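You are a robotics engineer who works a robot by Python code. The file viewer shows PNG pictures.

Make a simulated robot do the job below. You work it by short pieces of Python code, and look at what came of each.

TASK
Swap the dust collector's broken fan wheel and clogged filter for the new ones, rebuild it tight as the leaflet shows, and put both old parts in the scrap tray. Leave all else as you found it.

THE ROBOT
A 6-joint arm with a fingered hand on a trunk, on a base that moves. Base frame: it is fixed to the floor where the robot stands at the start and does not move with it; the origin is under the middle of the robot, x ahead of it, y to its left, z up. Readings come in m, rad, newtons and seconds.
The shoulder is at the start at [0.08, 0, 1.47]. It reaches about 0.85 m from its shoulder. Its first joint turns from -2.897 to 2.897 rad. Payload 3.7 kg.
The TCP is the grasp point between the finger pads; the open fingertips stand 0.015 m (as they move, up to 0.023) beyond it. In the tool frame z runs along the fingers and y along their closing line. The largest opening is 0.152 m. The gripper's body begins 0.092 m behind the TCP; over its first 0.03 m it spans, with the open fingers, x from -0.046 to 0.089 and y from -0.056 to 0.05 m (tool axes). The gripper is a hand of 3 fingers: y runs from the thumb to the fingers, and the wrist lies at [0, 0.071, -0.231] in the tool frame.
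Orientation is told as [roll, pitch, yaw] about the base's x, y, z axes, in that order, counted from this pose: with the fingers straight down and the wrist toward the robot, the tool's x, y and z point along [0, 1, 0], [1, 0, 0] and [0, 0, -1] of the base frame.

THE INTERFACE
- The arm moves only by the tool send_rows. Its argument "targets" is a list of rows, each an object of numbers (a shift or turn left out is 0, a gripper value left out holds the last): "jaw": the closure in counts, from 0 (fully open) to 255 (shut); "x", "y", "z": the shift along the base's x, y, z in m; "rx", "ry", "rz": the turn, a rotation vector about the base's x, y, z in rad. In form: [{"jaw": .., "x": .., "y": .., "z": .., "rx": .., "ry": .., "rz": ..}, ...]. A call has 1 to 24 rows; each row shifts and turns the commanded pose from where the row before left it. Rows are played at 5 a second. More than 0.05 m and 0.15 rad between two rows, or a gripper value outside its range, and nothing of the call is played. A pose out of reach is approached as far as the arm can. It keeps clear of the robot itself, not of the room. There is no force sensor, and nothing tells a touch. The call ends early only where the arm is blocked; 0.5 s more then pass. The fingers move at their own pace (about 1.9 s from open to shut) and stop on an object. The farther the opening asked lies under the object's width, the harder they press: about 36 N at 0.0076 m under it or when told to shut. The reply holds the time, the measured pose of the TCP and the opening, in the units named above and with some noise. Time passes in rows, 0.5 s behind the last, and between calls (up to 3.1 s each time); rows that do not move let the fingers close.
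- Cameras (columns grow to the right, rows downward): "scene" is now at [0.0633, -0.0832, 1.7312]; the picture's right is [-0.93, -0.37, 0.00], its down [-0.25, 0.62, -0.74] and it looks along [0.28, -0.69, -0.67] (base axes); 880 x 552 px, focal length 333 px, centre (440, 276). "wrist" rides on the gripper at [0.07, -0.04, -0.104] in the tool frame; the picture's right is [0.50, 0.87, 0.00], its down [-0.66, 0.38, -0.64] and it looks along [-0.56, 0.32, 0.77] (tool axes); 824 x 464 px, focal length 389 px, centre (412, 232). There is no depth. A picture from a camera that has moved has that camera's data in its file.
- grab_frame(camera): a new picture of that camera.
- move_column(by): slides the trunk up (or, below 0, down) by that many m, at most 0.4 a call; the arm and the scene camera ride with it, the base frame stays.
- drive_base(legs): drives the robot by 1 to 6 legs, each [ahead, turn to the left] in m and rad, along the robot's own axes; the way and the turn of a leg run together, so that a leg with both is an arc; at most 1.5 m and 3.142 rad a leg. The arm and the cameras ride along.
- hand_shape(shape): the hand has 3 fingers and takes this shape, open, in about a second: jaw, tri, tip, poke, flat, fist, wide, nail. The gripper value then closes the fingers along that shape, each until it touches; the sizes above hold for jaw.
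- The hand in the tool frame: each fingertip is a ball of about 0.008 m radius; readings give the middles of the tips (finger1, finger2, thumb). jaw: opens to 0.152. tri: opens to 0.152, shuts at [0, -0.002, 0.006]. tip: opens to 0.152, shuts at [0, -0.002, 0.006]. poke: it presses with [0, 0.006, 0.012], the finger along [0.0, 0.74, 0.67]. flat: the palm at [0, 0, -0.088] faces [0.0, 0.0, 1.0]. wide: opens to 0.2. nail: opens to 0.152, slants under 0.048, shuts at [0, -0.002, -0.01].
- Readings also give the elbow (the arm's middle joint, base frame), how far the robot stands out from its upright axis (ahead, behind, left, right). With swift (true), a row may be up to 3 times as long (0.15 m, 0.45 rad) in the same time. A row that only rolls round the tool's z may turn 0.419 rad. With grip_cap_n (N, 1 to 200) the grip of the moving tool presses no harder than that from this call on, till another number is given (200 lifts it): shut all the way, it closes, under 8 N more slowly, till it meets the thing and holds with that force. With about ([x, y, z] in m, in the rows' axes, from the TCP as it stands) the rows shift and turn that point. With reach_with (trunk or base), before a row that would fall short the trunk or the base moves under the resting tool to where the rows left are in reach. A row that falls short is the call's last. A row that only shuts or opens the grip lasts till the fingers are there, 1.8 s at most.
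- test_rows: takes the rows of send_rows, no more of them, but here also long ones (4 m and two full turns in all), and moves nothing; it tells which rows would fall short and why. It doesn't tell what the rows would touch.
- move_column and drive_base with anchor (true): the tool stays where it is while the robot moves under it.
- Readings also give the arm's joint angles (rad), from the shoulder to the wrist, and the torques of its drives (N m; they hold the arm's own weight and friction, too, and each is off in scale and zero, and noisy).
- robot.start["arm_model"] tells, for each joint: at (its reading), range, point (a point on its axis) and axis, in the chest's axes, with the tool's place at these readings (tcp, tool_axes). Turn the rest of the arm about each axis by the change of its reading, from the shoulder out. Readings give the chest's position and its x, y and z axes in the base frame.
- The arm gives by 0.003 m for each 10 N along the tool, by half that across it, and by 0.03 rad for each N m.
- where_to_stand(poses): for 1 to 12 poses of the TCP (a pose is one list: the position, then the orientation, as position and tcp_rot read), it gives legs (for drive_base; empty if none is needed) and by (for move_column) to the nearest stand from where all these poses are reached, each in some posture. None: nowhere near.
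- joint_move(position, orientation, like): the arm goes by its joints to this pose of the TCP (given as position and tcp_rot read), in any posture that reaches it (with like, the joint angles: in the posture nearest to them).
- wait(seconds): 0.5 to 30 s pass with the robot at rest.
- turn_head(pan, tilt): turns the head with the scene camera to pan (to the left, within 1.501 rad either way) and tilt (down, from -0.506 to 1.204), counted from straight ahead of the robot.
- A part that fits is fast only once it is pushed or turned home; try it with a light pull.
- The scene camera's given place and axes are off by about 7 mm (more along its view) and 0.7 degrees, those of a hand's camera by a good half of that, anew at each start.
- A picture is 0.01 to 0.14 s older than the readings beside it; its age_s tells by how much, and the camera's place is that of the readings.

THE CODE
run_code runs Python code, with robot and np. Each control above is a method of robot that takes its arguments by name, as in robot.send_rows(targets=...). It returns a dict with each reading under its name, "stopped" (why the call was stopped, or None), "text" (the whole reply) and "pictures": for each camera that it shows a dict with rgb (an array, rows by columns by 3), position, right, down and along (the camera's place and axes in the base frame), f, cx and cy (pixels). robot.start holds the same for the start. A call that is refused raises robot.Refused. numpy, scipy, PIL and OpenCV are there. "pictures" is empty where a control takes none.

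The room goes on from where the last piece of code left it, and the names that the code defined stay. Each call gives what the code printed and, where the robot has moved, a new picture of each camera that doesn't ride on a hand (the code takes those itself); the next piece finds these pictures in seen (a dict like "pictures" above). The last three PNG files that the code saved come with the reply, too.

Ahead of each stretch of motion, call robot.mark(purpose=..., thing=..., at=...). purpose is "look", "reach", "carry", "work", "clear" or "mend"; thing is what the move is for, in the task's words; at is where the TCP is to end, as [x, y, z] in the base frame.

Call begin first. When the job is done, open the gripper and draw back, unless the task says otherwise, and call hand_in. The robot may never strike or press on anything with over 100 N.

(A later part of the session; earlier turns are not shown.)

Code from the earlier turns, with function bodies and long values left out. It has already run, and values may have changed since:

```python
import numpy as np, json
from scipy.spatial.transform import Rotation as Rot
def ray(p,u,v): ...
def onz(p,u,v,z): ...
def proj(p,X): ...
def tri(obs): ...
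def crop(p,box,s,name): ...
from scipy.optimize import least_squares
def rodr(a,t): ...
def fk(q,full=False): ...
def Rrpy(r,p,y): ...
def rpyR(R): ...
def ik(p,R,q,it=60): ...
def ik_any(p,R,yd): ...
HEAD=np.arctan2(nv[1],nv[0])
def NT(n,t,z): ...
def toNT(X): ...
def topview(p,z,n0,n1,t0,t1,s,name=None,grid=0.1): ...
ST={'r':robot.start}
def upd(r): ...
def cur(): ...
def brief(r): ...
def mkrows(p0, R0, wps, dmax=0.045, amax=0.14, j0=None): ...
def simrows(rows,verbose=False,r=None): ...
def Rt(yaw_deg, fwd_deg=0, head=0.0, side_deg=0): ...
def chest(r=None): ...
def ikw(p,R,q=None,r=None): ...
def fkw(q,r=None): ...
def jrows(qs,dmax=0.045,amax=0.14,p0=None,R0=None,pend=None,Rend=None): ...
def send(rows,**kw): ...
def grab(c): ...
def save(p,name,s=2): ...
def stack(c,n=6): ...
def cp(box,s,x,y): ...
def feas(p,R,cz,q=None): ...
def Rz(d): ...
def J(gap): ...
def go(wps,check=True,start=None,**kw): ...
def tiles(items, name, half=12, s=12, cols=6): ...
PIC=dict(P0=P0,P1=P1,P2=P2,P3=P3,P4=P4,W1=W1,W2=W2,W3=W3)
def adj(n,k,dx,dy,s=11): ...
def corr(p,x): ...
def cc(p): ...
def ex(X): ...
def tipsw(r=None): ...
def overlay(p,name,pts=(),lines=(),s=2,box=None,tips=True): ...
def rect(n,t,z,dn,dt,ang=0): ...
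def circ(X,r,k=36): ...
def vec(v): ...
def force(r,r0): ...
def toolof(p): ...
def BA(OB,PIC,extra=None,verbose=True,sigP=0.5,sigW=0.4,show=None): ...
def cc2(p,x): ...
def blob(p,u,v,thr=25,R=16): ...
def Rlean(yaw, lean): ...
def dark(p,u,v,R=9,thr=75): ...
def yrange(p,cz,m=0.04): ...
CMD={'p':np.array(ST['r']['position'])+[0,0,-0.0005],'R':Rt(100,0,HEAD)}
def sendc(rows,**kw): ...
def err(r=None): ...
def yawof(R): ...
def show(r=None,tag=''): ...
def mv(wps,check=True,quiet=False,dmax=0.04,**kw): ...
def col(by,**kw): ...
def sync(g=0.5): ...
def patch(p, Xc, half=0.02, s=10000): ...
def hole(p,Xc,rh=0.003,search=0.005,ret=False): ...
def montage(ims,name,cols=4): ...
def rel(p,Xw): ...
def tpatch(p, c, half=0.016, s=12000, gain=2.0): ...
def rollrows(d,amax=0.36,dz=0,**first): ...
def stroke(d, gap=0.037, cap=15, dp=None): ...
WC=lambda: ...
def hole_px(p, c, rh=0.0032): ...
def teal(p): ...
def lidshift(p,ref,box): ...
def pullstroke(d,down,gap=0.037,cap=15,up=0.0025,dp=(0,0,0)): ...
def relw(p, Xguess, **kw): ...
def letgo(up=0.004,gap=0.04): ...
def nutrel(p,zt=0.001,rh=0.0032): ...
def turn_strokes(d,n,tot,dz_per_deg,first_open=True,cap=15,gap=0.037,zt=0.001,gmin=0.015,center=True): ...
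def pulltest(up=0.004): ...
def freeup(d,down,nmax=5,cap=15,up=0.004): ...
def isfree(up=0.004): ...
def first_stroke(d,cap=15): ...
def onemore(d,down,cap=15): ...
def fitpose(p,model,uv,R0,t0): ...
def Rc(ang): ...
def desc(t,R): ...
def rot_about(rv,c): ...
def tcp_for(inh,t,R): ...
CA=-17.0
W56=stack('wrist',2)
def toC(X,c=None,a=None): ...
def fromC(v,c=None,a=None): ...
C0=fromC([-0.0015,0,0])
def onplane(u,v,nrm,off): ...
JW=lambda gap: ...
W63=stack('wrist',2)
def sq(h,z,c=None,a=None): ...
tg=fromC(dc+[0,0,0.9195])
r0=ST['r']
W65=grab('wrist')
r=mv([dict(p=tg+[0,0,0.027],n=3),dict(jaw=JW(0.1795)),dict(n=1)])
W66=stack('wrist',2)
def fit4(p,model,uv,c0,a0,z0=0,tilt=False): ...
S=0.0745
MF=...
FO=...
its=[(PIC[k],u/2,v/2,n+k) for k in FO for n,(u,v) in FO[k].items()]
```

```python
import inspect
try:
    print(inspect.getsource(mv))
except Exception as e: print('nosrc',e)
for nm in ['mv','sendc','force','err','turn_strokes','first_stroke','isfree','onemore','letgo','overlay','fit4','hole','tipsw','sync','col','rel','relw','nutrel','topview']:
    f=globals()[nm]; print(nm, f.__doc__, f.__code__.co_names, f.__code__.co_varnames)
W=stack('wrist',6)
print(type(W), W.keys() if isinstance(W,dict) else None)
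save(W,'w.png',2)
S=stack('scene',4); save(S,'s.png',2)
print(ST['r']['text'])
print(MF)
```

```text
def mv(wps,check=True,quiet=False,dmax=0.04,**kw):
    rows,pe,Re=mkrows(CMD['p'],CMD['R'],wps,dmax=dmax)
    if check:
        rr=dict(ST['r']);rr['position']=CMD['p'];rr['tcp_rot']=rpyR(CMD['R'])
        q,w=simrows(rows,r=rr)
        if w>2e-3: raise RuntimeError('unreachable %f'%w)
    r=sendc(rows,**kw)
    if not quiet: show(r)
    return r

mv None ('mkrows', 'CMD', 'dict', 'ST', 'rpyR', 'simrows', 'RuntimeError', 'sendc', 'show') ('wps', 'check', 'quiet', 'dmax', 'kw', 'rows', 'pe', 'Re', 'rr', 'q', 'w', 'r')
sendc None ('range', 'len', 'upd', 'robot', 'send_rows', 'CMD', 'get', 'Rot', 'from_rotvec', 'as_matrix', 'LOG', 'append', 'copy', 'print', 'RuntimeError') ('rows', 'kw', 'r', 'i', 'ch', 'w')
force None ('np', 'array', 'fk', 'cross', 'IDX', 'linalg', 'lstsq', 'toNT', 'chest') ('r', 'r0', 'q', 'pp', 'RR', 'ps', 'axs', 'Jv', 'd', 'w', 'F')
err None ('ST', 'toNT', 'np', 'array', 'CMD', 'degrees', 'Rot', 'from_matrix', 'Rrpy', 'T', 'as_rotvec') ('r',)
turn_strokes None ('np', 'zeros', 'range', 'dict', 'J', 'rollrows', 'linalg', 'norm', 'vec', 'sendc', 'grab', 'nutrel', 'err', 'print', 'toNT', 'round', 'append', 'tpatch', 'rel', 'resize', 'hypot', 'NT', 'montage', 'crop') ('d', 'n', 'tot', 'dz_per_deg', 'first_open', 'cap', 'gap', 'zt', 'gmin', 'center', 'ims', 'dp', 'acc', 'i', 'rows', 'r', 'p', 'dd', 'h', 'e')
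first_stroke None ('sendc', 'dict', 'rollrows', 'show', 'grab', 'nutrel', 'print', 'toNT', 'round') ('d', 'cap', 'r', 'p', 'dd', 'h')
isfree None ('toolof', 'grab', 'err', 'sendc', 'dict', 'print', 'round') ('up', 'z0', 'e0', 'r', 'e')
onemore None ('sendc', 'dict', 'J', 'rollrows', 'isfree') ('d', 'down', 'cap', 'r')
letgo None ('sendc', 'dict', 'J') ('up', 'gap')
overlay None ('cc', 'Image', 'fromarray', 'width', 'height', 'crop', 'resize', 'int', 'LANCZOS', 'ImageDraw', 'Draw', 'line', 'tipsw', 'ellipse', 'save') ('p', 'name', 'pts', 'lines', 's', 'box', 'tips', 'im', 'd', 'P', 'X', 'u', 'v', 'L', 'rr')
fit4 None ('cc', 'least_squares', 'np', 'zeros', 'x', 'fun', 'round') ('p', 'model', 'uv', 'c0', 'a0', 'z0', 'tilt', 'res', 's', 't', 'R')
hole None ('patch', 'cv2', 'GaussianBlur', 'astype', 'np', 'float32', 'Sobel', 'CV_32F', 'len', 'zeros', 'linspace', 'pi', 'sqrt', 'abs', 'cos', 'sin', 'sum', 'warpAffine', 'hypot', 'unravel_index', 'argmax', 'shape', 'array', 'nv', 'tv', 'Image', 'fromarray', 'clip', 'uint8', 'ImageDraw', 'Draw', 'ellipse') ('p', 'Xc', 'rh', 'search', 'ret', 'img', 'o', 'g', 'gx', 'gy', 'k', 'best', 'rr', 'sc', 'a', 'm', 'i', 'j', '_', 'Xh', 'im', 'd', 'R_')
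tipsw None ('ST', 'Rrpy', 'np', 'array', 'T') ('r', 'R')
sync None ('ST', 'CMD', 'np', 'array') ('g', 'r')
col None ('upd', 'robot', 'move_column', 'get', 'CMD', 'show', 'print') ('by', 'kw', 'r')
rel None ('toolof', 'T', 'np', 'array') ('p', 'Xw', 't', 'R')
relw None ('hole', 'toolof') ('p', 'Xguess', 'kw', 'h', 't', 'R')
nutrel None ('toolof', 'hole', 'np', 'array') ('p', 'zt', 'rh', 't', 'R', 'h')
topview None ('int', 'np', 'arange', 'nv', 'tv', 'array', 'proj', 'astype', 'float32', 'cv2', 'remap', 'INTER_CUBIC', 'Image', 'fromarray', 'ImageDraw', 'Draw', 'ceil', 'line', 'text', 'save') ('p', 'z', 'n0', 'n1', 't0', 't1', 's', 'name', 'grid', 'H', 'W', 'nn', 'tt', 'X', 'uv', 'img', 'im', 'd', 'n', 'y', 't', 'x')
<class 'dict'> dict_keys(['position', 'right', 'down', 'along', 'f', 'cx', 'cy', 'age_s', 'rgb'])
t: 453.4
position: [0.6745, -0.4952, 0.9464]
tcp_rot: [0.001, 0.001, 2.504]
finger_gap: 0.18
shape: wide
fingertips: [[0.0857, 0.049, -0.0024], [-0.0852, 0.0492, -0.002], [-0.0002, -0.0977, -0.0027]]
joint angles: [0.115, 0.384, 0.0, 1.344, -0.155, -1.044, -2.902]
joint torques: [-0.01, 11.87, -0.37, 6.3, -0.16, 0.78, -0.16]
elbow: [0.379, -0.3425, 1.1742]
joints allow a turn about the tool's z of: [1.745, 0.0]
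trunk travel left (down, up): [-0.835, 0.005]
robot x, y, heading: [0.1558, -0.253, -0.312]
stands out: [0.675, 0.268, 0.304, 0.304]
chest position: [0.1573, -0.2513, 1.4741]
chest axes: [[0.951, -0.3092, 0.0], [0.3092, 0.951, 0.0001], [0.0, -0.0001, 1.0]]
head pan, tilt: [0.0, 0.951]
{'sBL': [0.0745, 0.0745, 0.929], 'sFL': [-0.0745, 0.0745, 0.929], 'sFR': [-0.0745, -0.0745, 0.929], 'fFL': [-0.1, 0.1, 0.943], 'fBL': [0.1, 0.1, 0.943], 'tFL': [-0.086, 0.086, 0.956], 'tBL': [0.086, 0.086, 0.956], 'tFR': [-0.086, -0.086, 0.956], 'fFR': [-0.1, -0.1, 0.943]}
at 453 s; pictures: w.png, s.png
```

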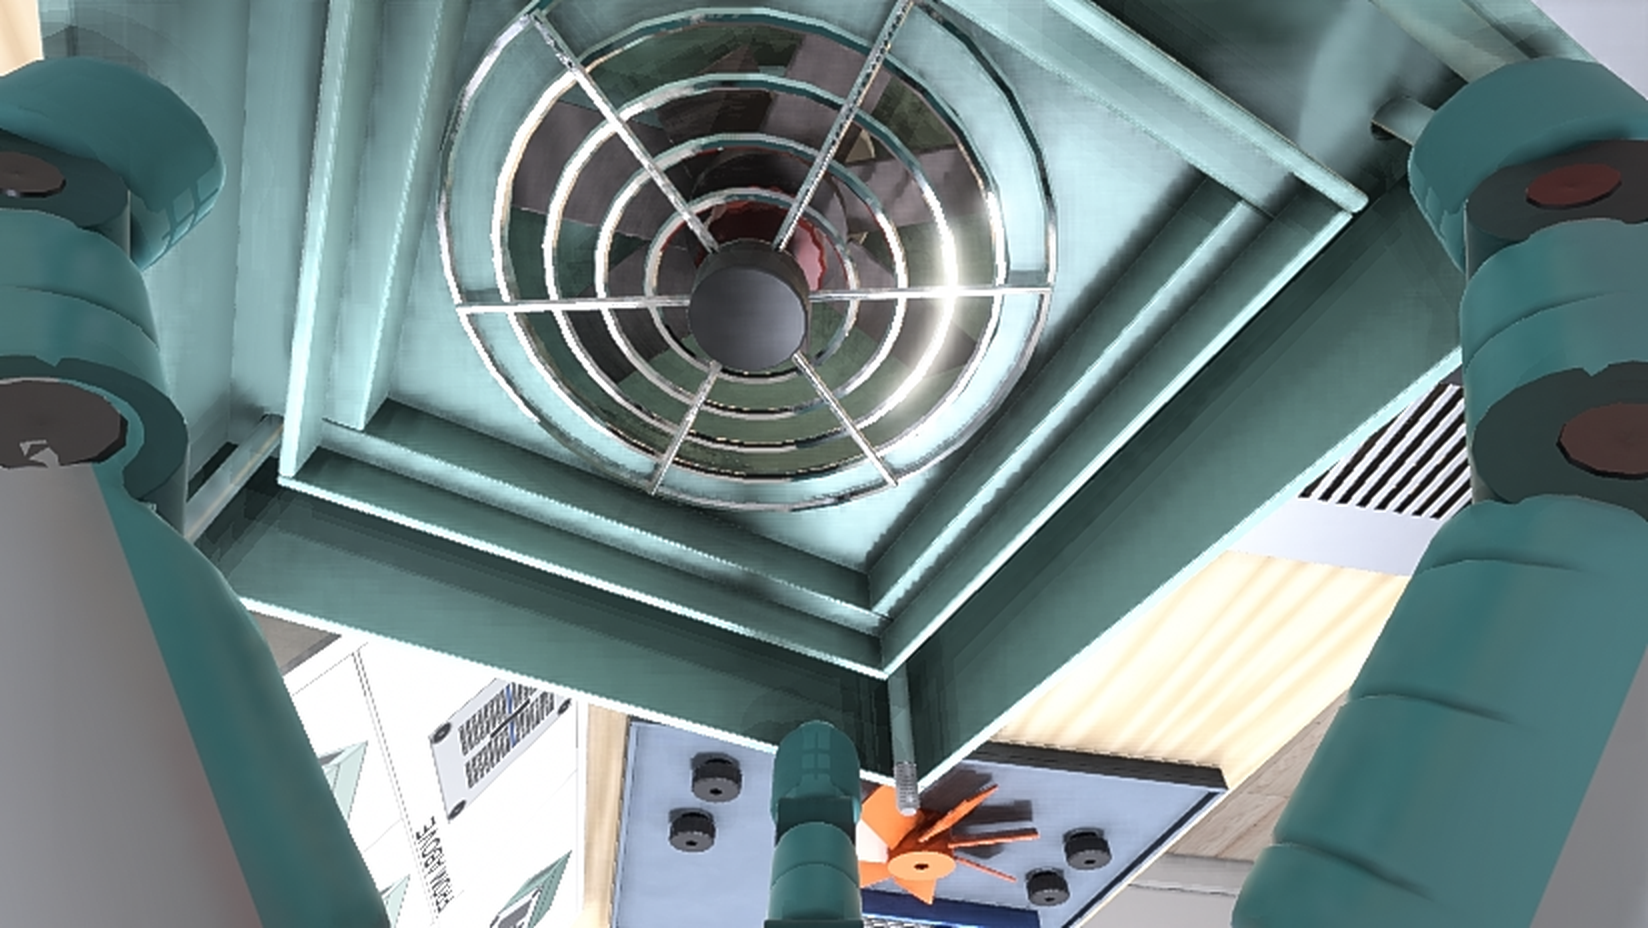

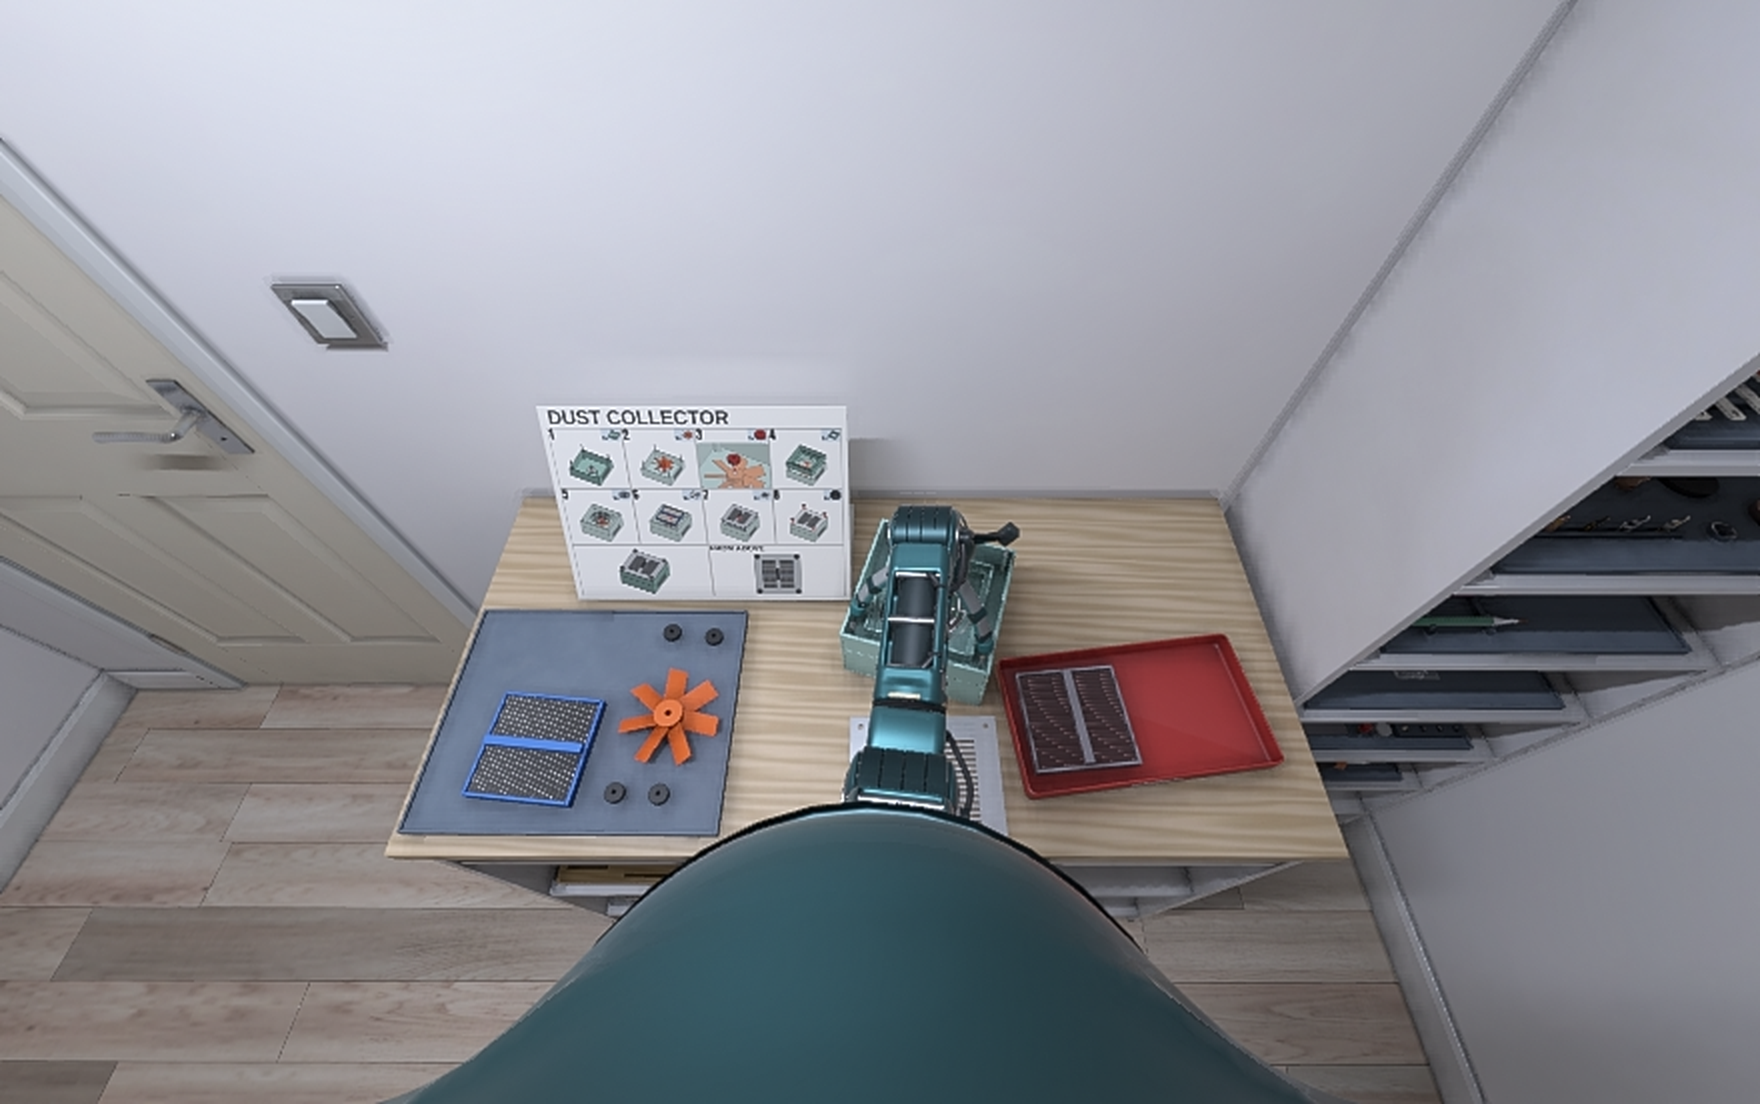

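```python
overlay(W,'a.png',lines=[sq(0.0745,0.929),sq(0.1,0.943),sq(0.097,0.943)],pts=[fromC(v) for v in MF.values()],s=2)
print([toC(x).round(4) for x in tipsw()], toC(ST['r']['position']), err())
for k in ('W66','W65','W64'):
    print(k, k in globals())
```

```text
[array([-0.065 , -0.087 ,  0.9488]), array([-0.0611,  0.0839,  0.9483]), array([ 0.0837, -0.0046,  0.9492])] [-0.014  -0.0025  0.9464] (array([-1.0649, -1.1307, -0.1   ]), array([-0.0725, -0.0362,  0.1187]))
W66 True
W65 True
W64 True
at 453 s; pictures: a.png
```

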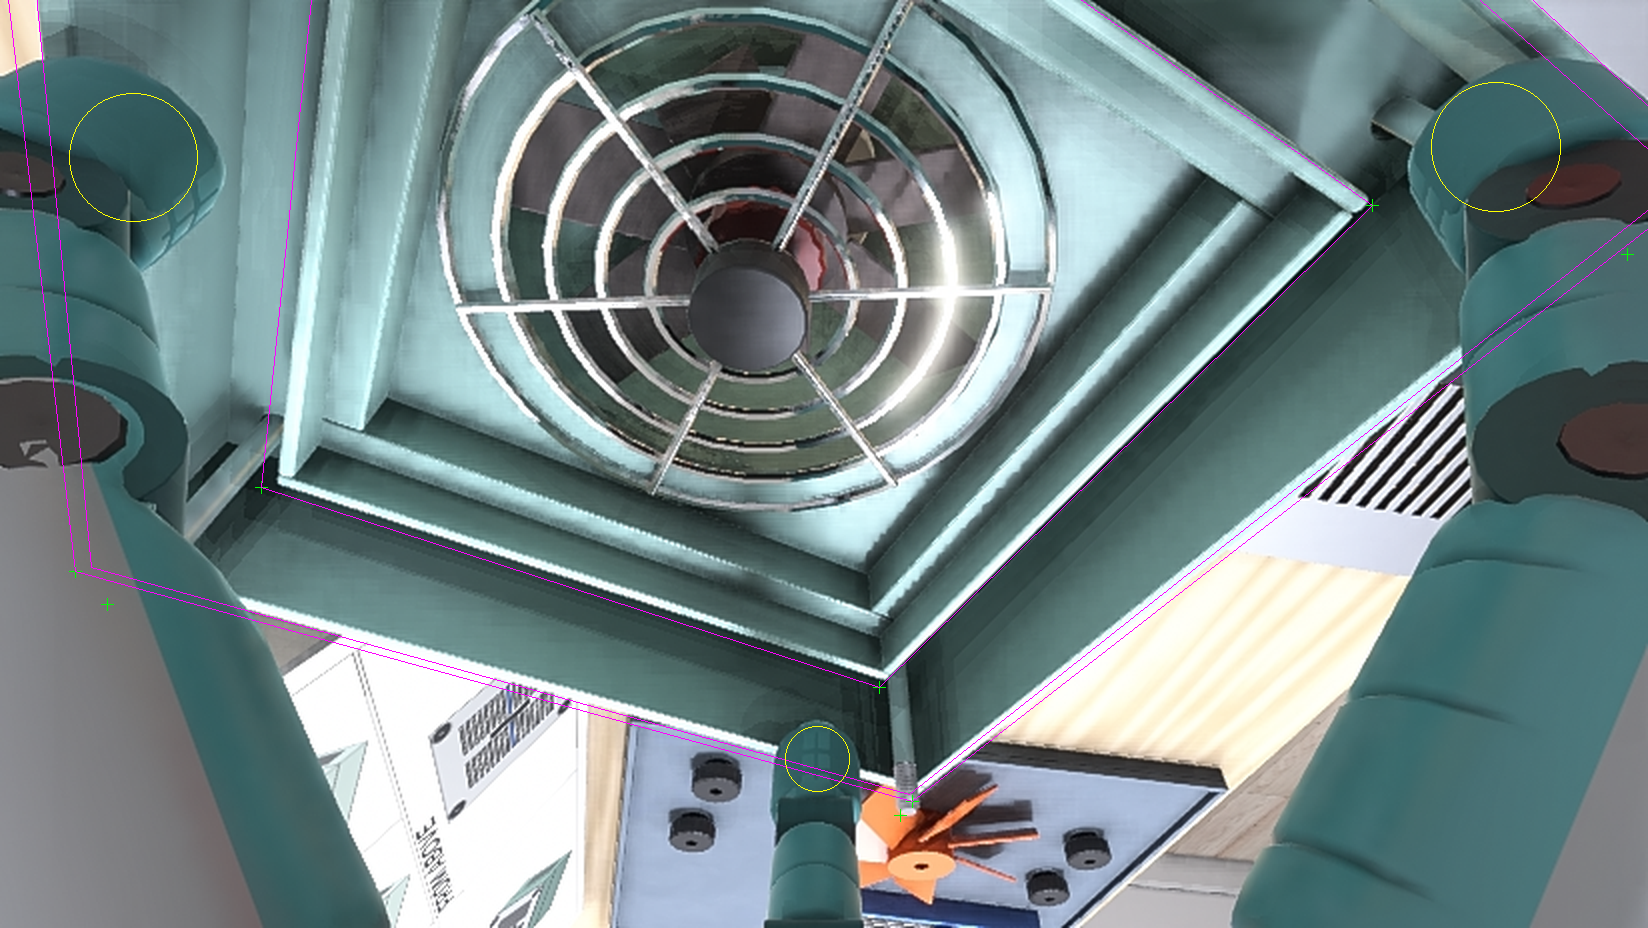

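```python
robot.mark(purpose='reach',thing='middle frame',at=[float(x) for x in tg])
r0=ST['r']
r=mv([dict(p=CMD['p']+[0,0,-0.012],d=0.004)]);print(force(r,r0).round(1),r['fingertips'],[toC(x).round(4) for x in tipsw()])
if err()[0][2]<2.5:
    r=mv([dict(p=CMD['p']+[0,0,-0.009],d=0.003)]);print(force(r,r0).round(1),r['fingertips'],[toC(x).round(4) for x in tipsw()])
W=stack('wrist',3);overlay(W,'a.png',lines=[sq(0.0745,0.929),sq(0.1,0.943),sq(0.097,0.943)],pts=[fromC(v) for v in MF.values()],s=2)
```

```text
t 454.3 NT [ 0.7969 -0.2606  0.9351] yaw 161.6 err mm [ 0.7 -1.3  0.6] deg [-0.   0.1  0.1] gap 0.1803 tau [0.12, 12.57, -0.34, 6.32, -0.15, 0.84, -0.13]
[0.3 0.  0.2] [[0.0857, 0.049, -0.0024], [-0.0852, 0.0492, -0.002], [-0.0002, -0.0977, -0.0027]] [array([-0.0633, -0.0866,  0.9376]), array([-0.0594,  0.0842,  0.9371]), array([ 0.0854, -0.0043,  0.9377])]
 t 455.4 NT [ 0.7965 -0.2594  0.9252] yaw 161.6 err mm [ 0.3 -0.1 -0.3] deg [0.  0.1 0.1] gap 0.1803 tau [0.19, 11.9, -0.39, 6.03, -0.15, 0.78, -0.18]
[ 0.2 -0.1 -0.8] [[0.0857, 0.049, -0.0024], [-0.0852, 0.0492, -0.002], [-0.0002, -0.0977, -0.0027]] [array([-0.064 , -0.0856,  0.9276]), array([-0.0601,  0.0853,  0.9272]), array([ 0.0847, -0.0032,  0.9278])]
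at 455 s; pictures: scene, a.png
```

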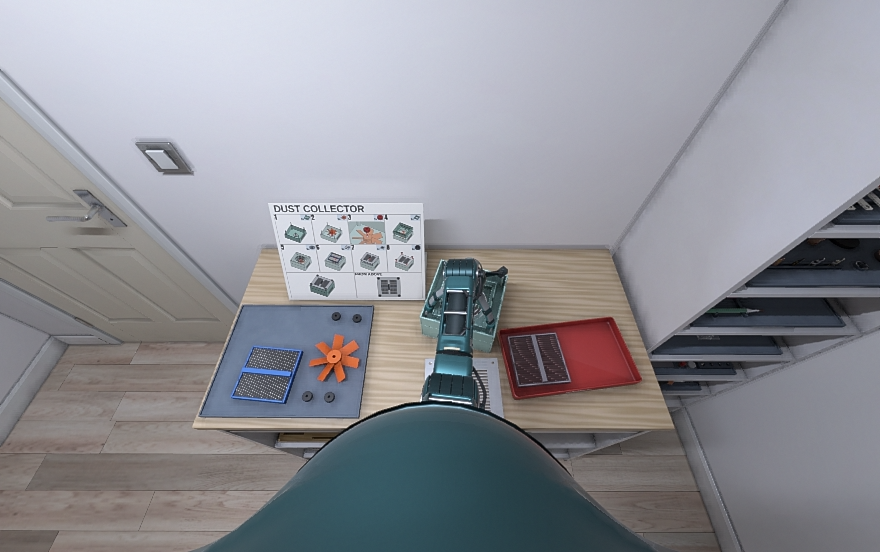

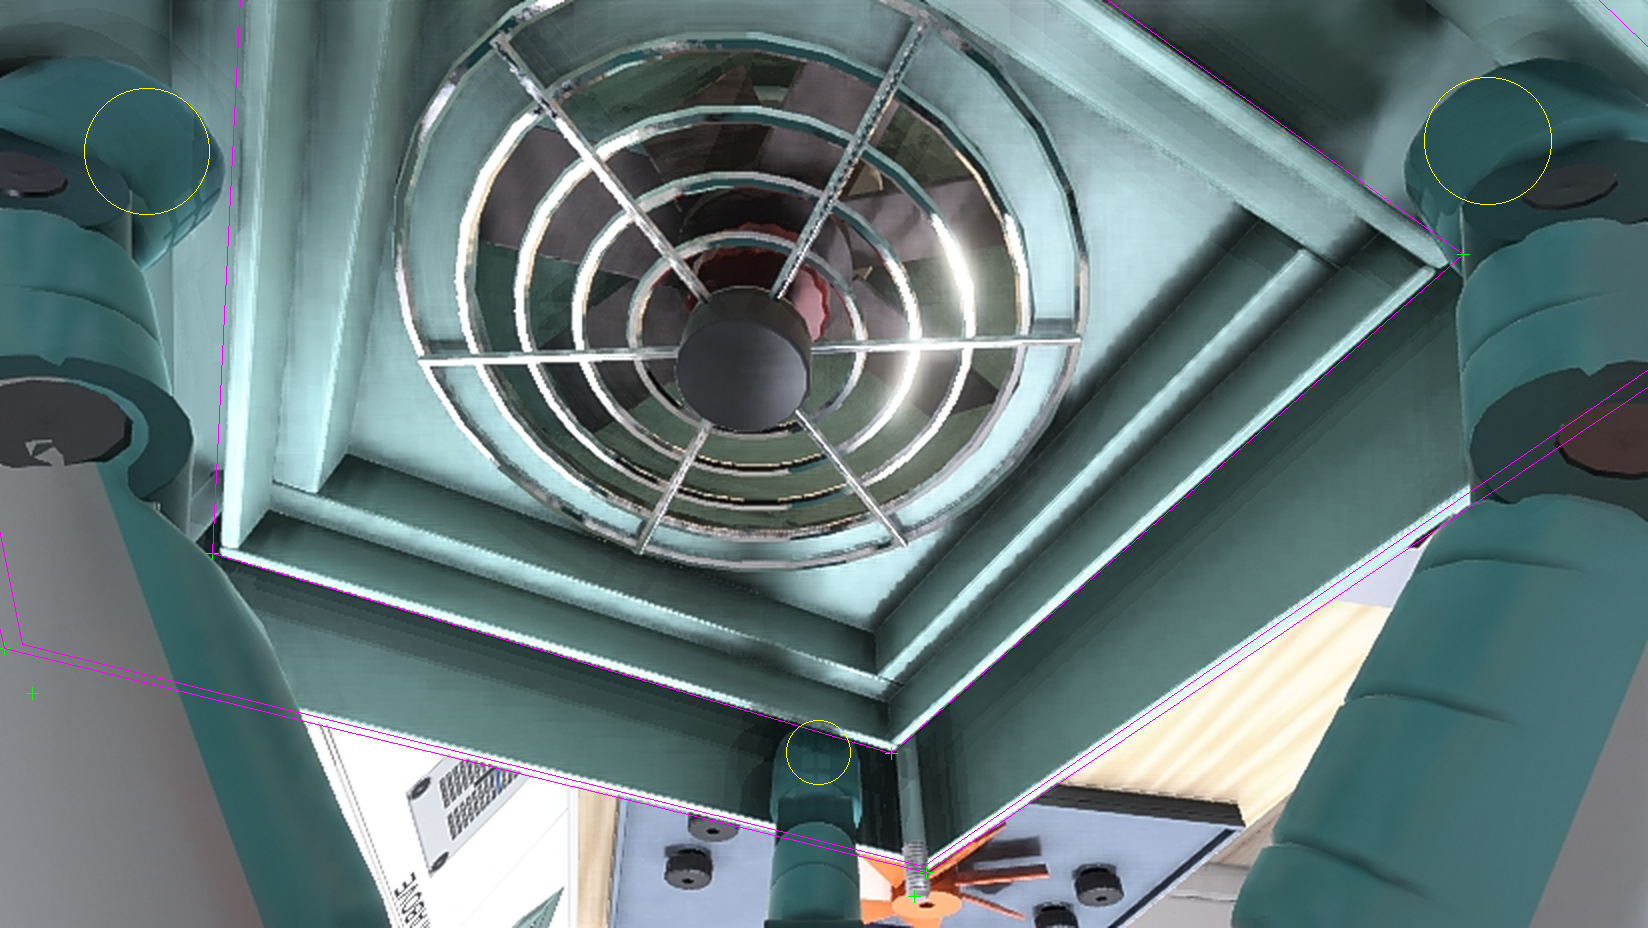

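```python
r=mv([dict(p=CMD['p']+[0,0,-0.0065],d=0.0035)]);print(force(r,r0).round(1),r['fingertips'],[toC(x).round(4) for x in tipsw()])
if err()[0][2]<2.5:
    r=sendc([dict(jaw=255),dict(),dict()],grip_cap_n=18);show(r);print(force(r,r0).round(1),r['fingertips'],[toC(x).round(4) for x in tipsw()])
W=stack('wrist',3);overlay(W,'a.png',lines=[sq(0.0745,0.929),sq(0.1,0.943),sq(0.097,0.943)],pts=[fromC(v) for v in MF.values()],s=2)
```

```text
t 456.2 NT [ 0.7955 -0.2605  0.919 ] yaw 161.6 err mm [-0.7 -1.2  0. ] deg [0.  0.1 0.1] gap 0.1803 tau [0.29, 12.1, -0.29, 6.29, -0.07, 0.86, -0.2]
[ 0.3 -0.  -0.2] [[0.0857, 0.049, -0.0024], [-0.0852, 0.0492, -0.002], [-0.0002, -0.0977, -0.0027]] [array([-0.0646, -0.087 ,  0.9214]), array([-0.0607,  0.0839,  0.921 ]), array([ 0.0841, -0.0046,  0.9216])]
 t 457.4 NT [ 0.7974 -0.2599  0.9192] yaw 161.6 err mm [ 1.2 -0.6  0.2] deg [-0.1 -0.1  0.1] gap 0.1749 tau [-0.15, 9.62, -0.17, 5.28, -0.11, 0.26, -0.18]
[-1.7  0.3 -2. ] [[0.0805, 0.0472, 0.0005], [-0.0804, 0.0475, 0.0], [-0.0001, -0.0922, 0.001]] [array([-0.0611, -0.0807,  0.9186]), array([-0.0575,  0.0802,  0.919 ]), array([ 0.0802, -0.0034,  0.9185])]
at 457 s; pictures: scene, a.png
```

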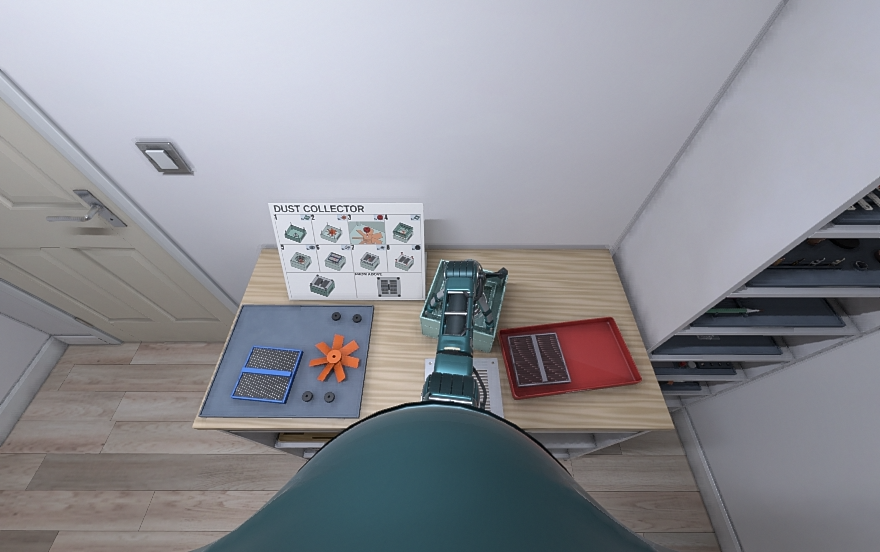

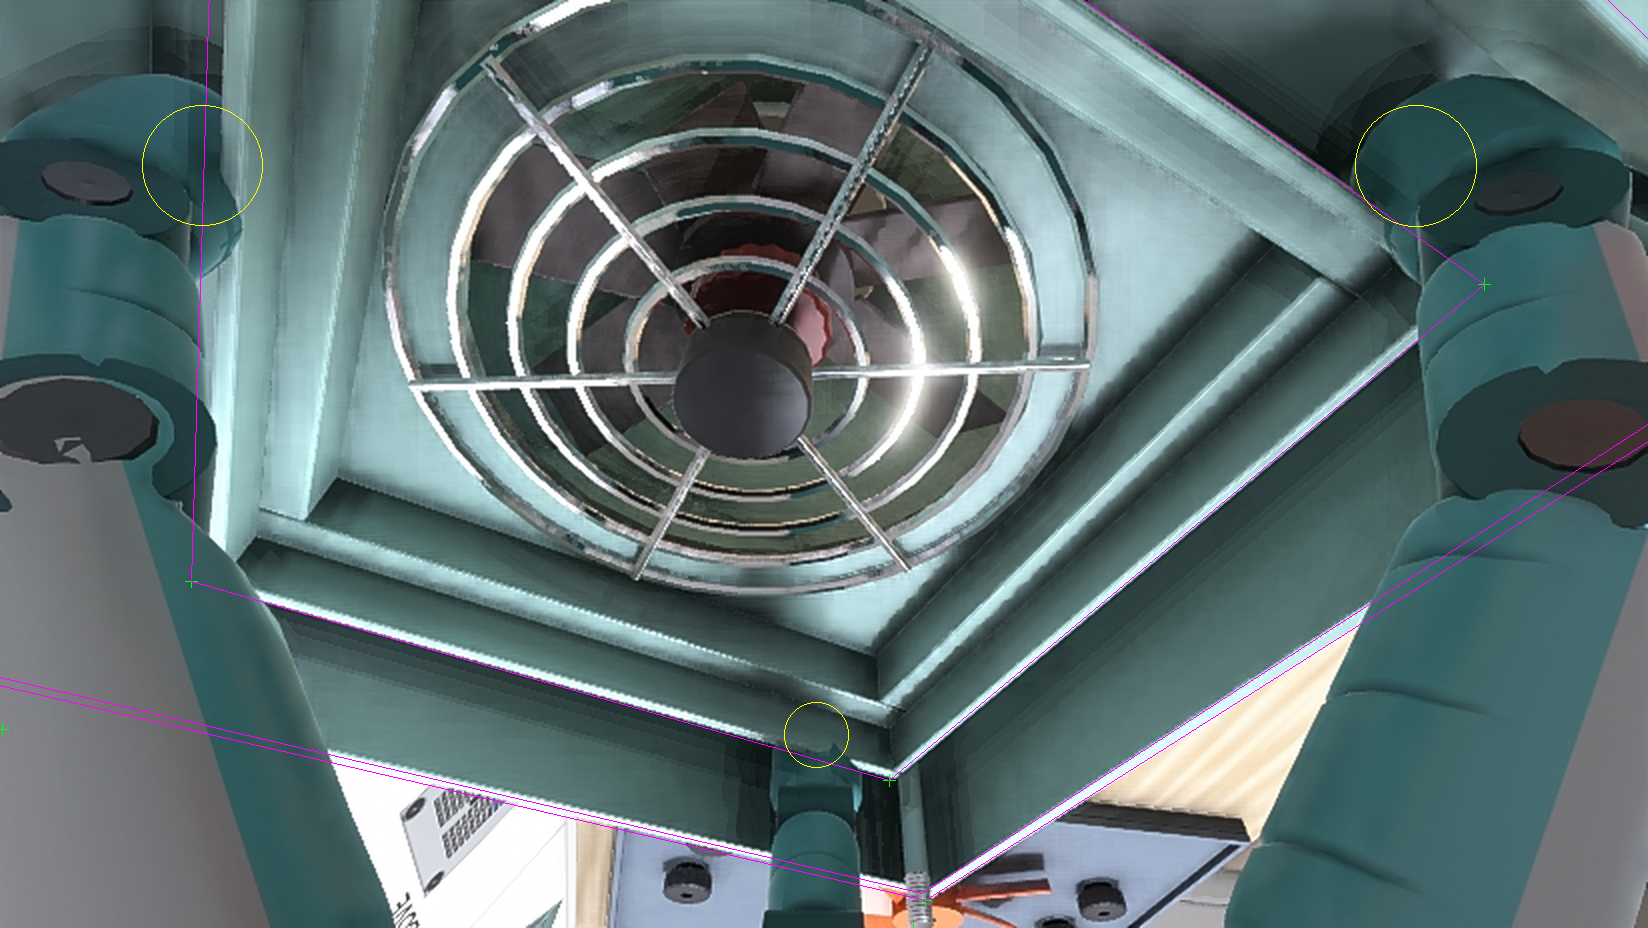

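```python
FG=dict(p=CMD['p'].copy(),R=CMD['R'].copy(),W=W,r=ST['r'])
robot.mark(purpose='carry',thing='middle frame with wire guard',at=[float(x) for x in NT(0.61,-0.09,0.853)])
r=mv([dict(p=CMD['p']+[0,0,0.015],d=0.004)]);print(force(r,r0).round(1),r['fingertips'])
W=stack('wrist',3);save(W,'a.png',2)
```

```text
t 458.6 NT [ 0.7963 -0.2603  0.9305] yaw 161.7 err mm [ 0.  -1.  -3.5] deg [-0.   0.1  0.2] gap 0.1743 tau [-0.95, 13.05, -0.41, 7.26, -0.02, 0.28, -0.06]
[-3.7  1.8  6. ] [[0.0805, 0.0472, 0.0005], [-0.0804, 0.0475, 0.0], [-0.0001, -0.0922, 0.001]]
at 459 s; pictures: scene, a.png
```

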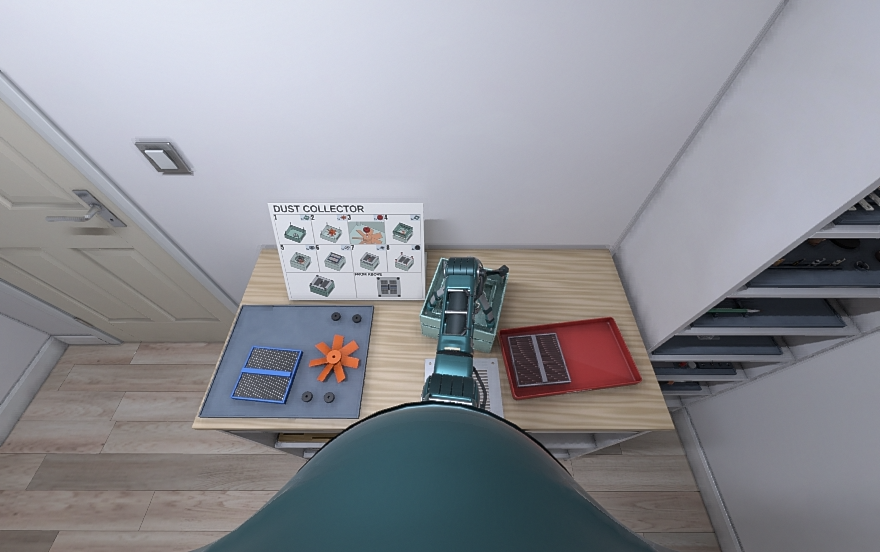

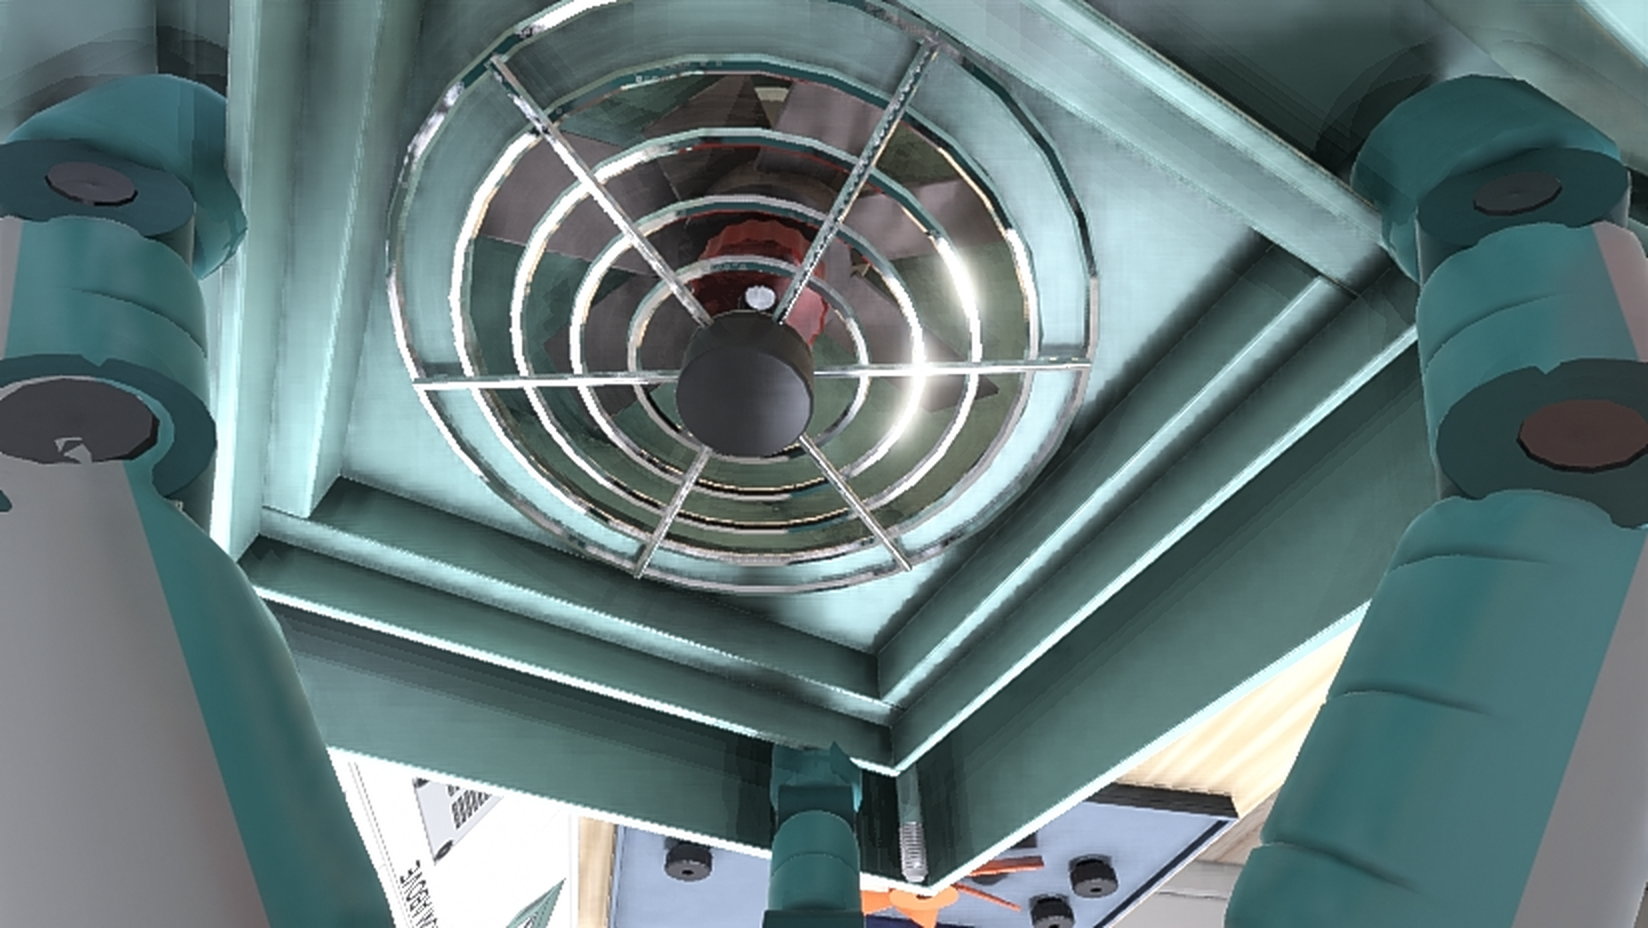

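```python
S=stack('scene',4)
print([toNT(onz(cc(S),u,v,0.843)).round(4) for u,v in ((373.5,306),(359.5,417.5))])
FP=(0.607,-0.097)
overlay(S,'a.png',lines=[rect(FP[0],FP[1],0.833,0.1,0.1),sq(0.1,0.833),rect(0.574,-0.25,0.836,0.0985,0.0985)],s=4,box=(300,240,560,450),tips=False)
Rp=Rt(161.6+17,0,HEAD);pp=NT(FP[0]-0.0133,FP[1]-0.0011,0.853)
print(feas(pp,Rp,1.473),feas(pp+[0,0,0.14],Rp,1.473))
```

```text
[array([0.8348, 0.01  , 0.843 ]), array([0.5195, 0.009 , 0.843 ])]
(np.float64(0.43), array([-0.4079, -0.179 ,  0.    ,  1.704 , -0.3525, -0.9043, -2.5765])) (np.float64(0.24), array([-0.4083, -0.1417,  0.    ,  2.2081, -0.2782, -1.4208, -2.7572]))
at 459 s; pictures: a.png
```

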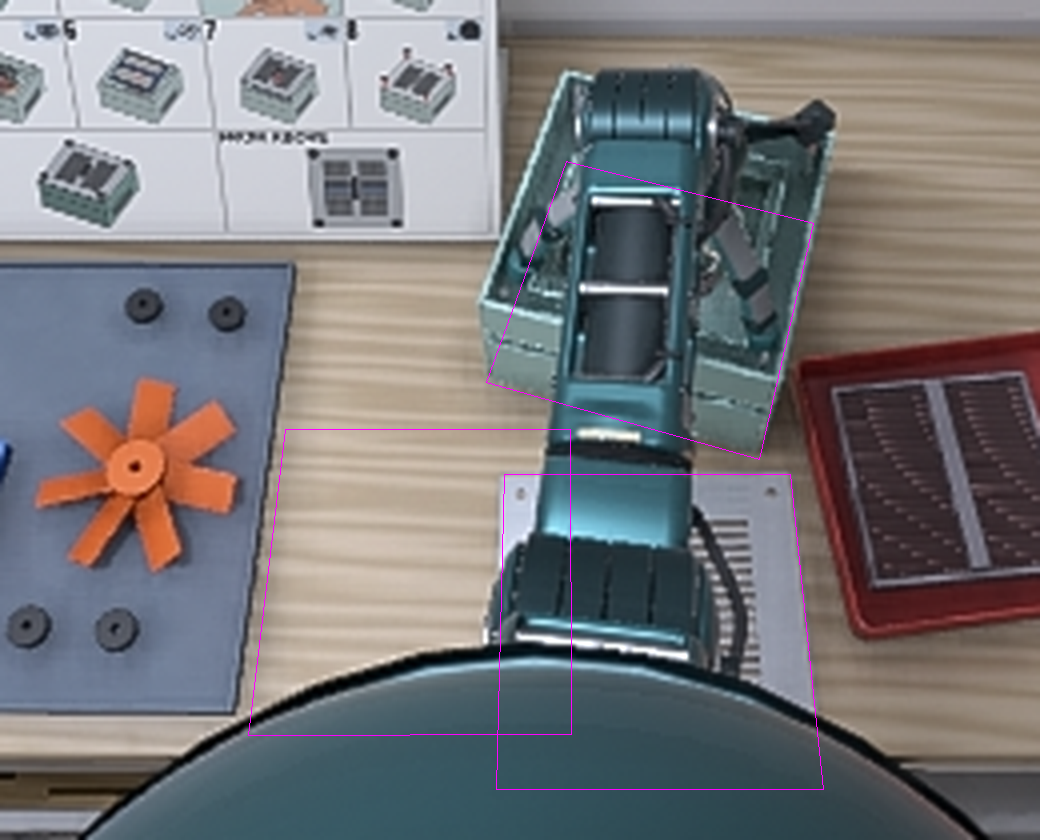

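```python
e1=Rc(CA)[:,0];e2=Rc(CA)[:,1]
r=mv([dict(p=CMD['p']+0.0012*e1+[0,0,0.025],d=0.007)]);print(force(r,r0).round(1),r['fingertips'])
if err()[0][2]>-6:
    r=mv([dict(p=CMD['p']+[0,0,0.037],d=0.009)]);print(force(r,r0).round(1),r['fingertips'])
W=stack('wrist',4);save(W,'a.png',2);FG['W_up']=W;FG['p_up']=CMD['p'].copy();FG['r_up']=r
```

```text
t 459.7 NT [ 0.7985 -0.261   0.9586] yaw 161.7 err mm [ 1.1 -1.4 -0.4] deg [-0.  -0.1  0.2] gap 0.1742 tau [-0.16, 13.09, -0.14, 7.06, -0.08, 0.69, -0.14]
[-1.3  0.7  3.4] [[0.0805, 0.0472, 0.0005], [-0.0804, 0.0475, 0.0], [-0.0001, -0.0922, 0.001]]
 t 461.2 NT [ 0.7995 -0.2598  0.996 ] yaw 161.6 err mm [ 2.1 -0.1  0. ] deg [-0.   0.1  0.1] gap 0.1744 tau [0.19, 14.19, -0.16, 7.76, -0.1, 1.05, -0.19]
[-0.3  0.3  4.7] [[0.0805, 0.0472, 0.0005], [-0.0804, 0.0475, 0.0], [-0.0005, -0.0911, 0.0008]]
at 461 s; pictures: scene, a.png
```

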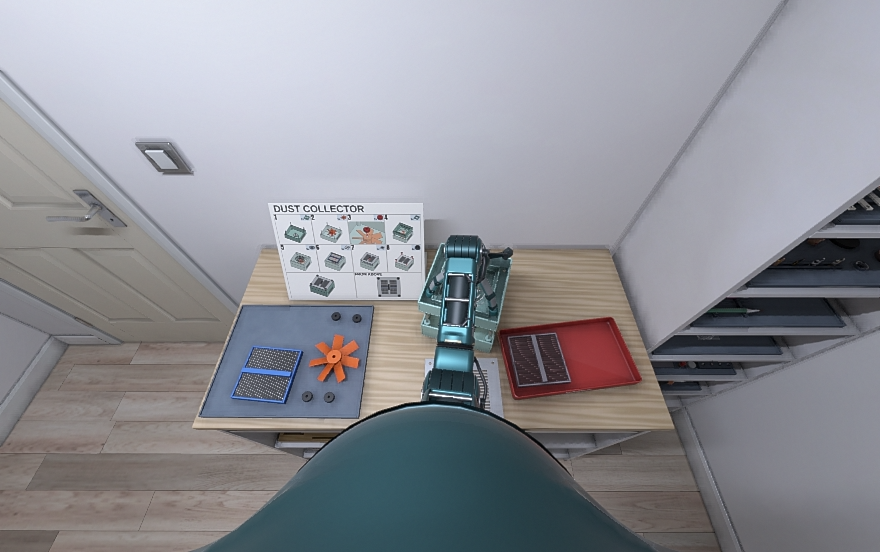

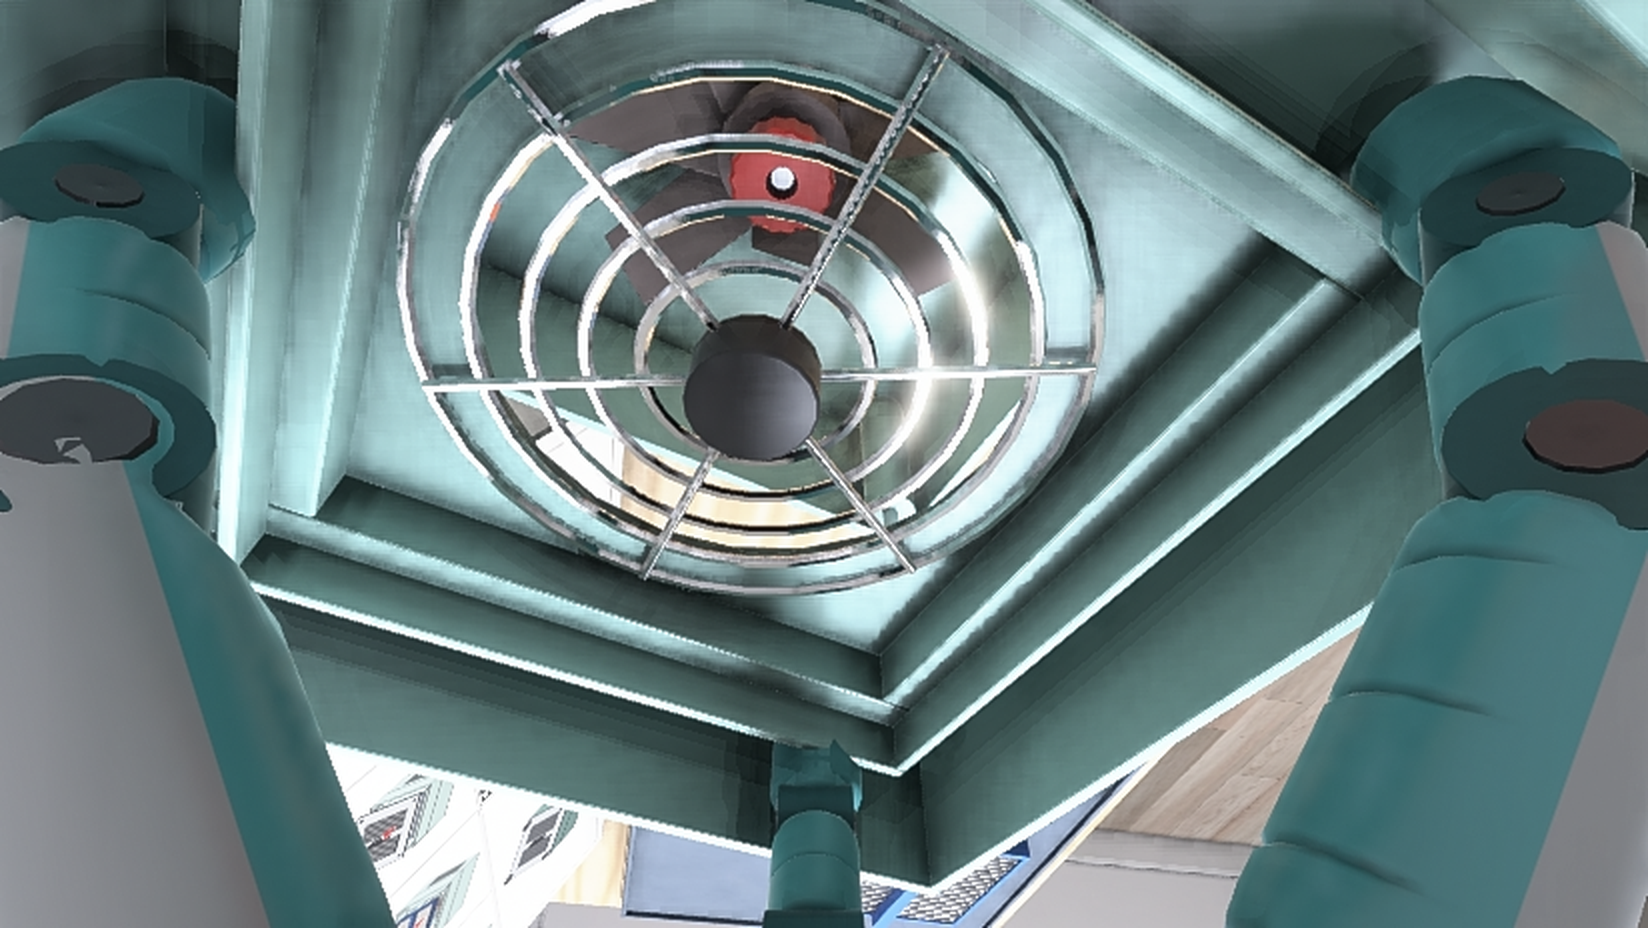

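```python
rA=r
r=mv([dict(p=NT(0.62,-0.115,0.996),R=Rt(176,0,HEAD),d=0.03),dict(p=pp+[0,0,0.115],R=Rp,d=0.025),dict(p=pp+[0,0,0.03],d=0.03),dict(p=pp+[0,0,0.012],d=0.012)])
print(r['fingertips']);rA=r
W=stack('wrist',3);save(W,'a.png',2)
```

```text
t 464.7 NT [ 0.5945 -0.0959  0.8654] yaw 178.5 err mm [0.8 2.2 0.4] deg [ 0.1 -0.1 -0.1] gap 0.1738 tau [-0.2, 4.98, -0.25, 7.73, -0.34, 1.02, -0.13]
[[0.0805, 0.0472, 0.0005], [-0.0804, 0.0475, 0.0], [-0.0005, -0.0911, 0.0008]]
at 465 s; pictures: scene, a.png
```

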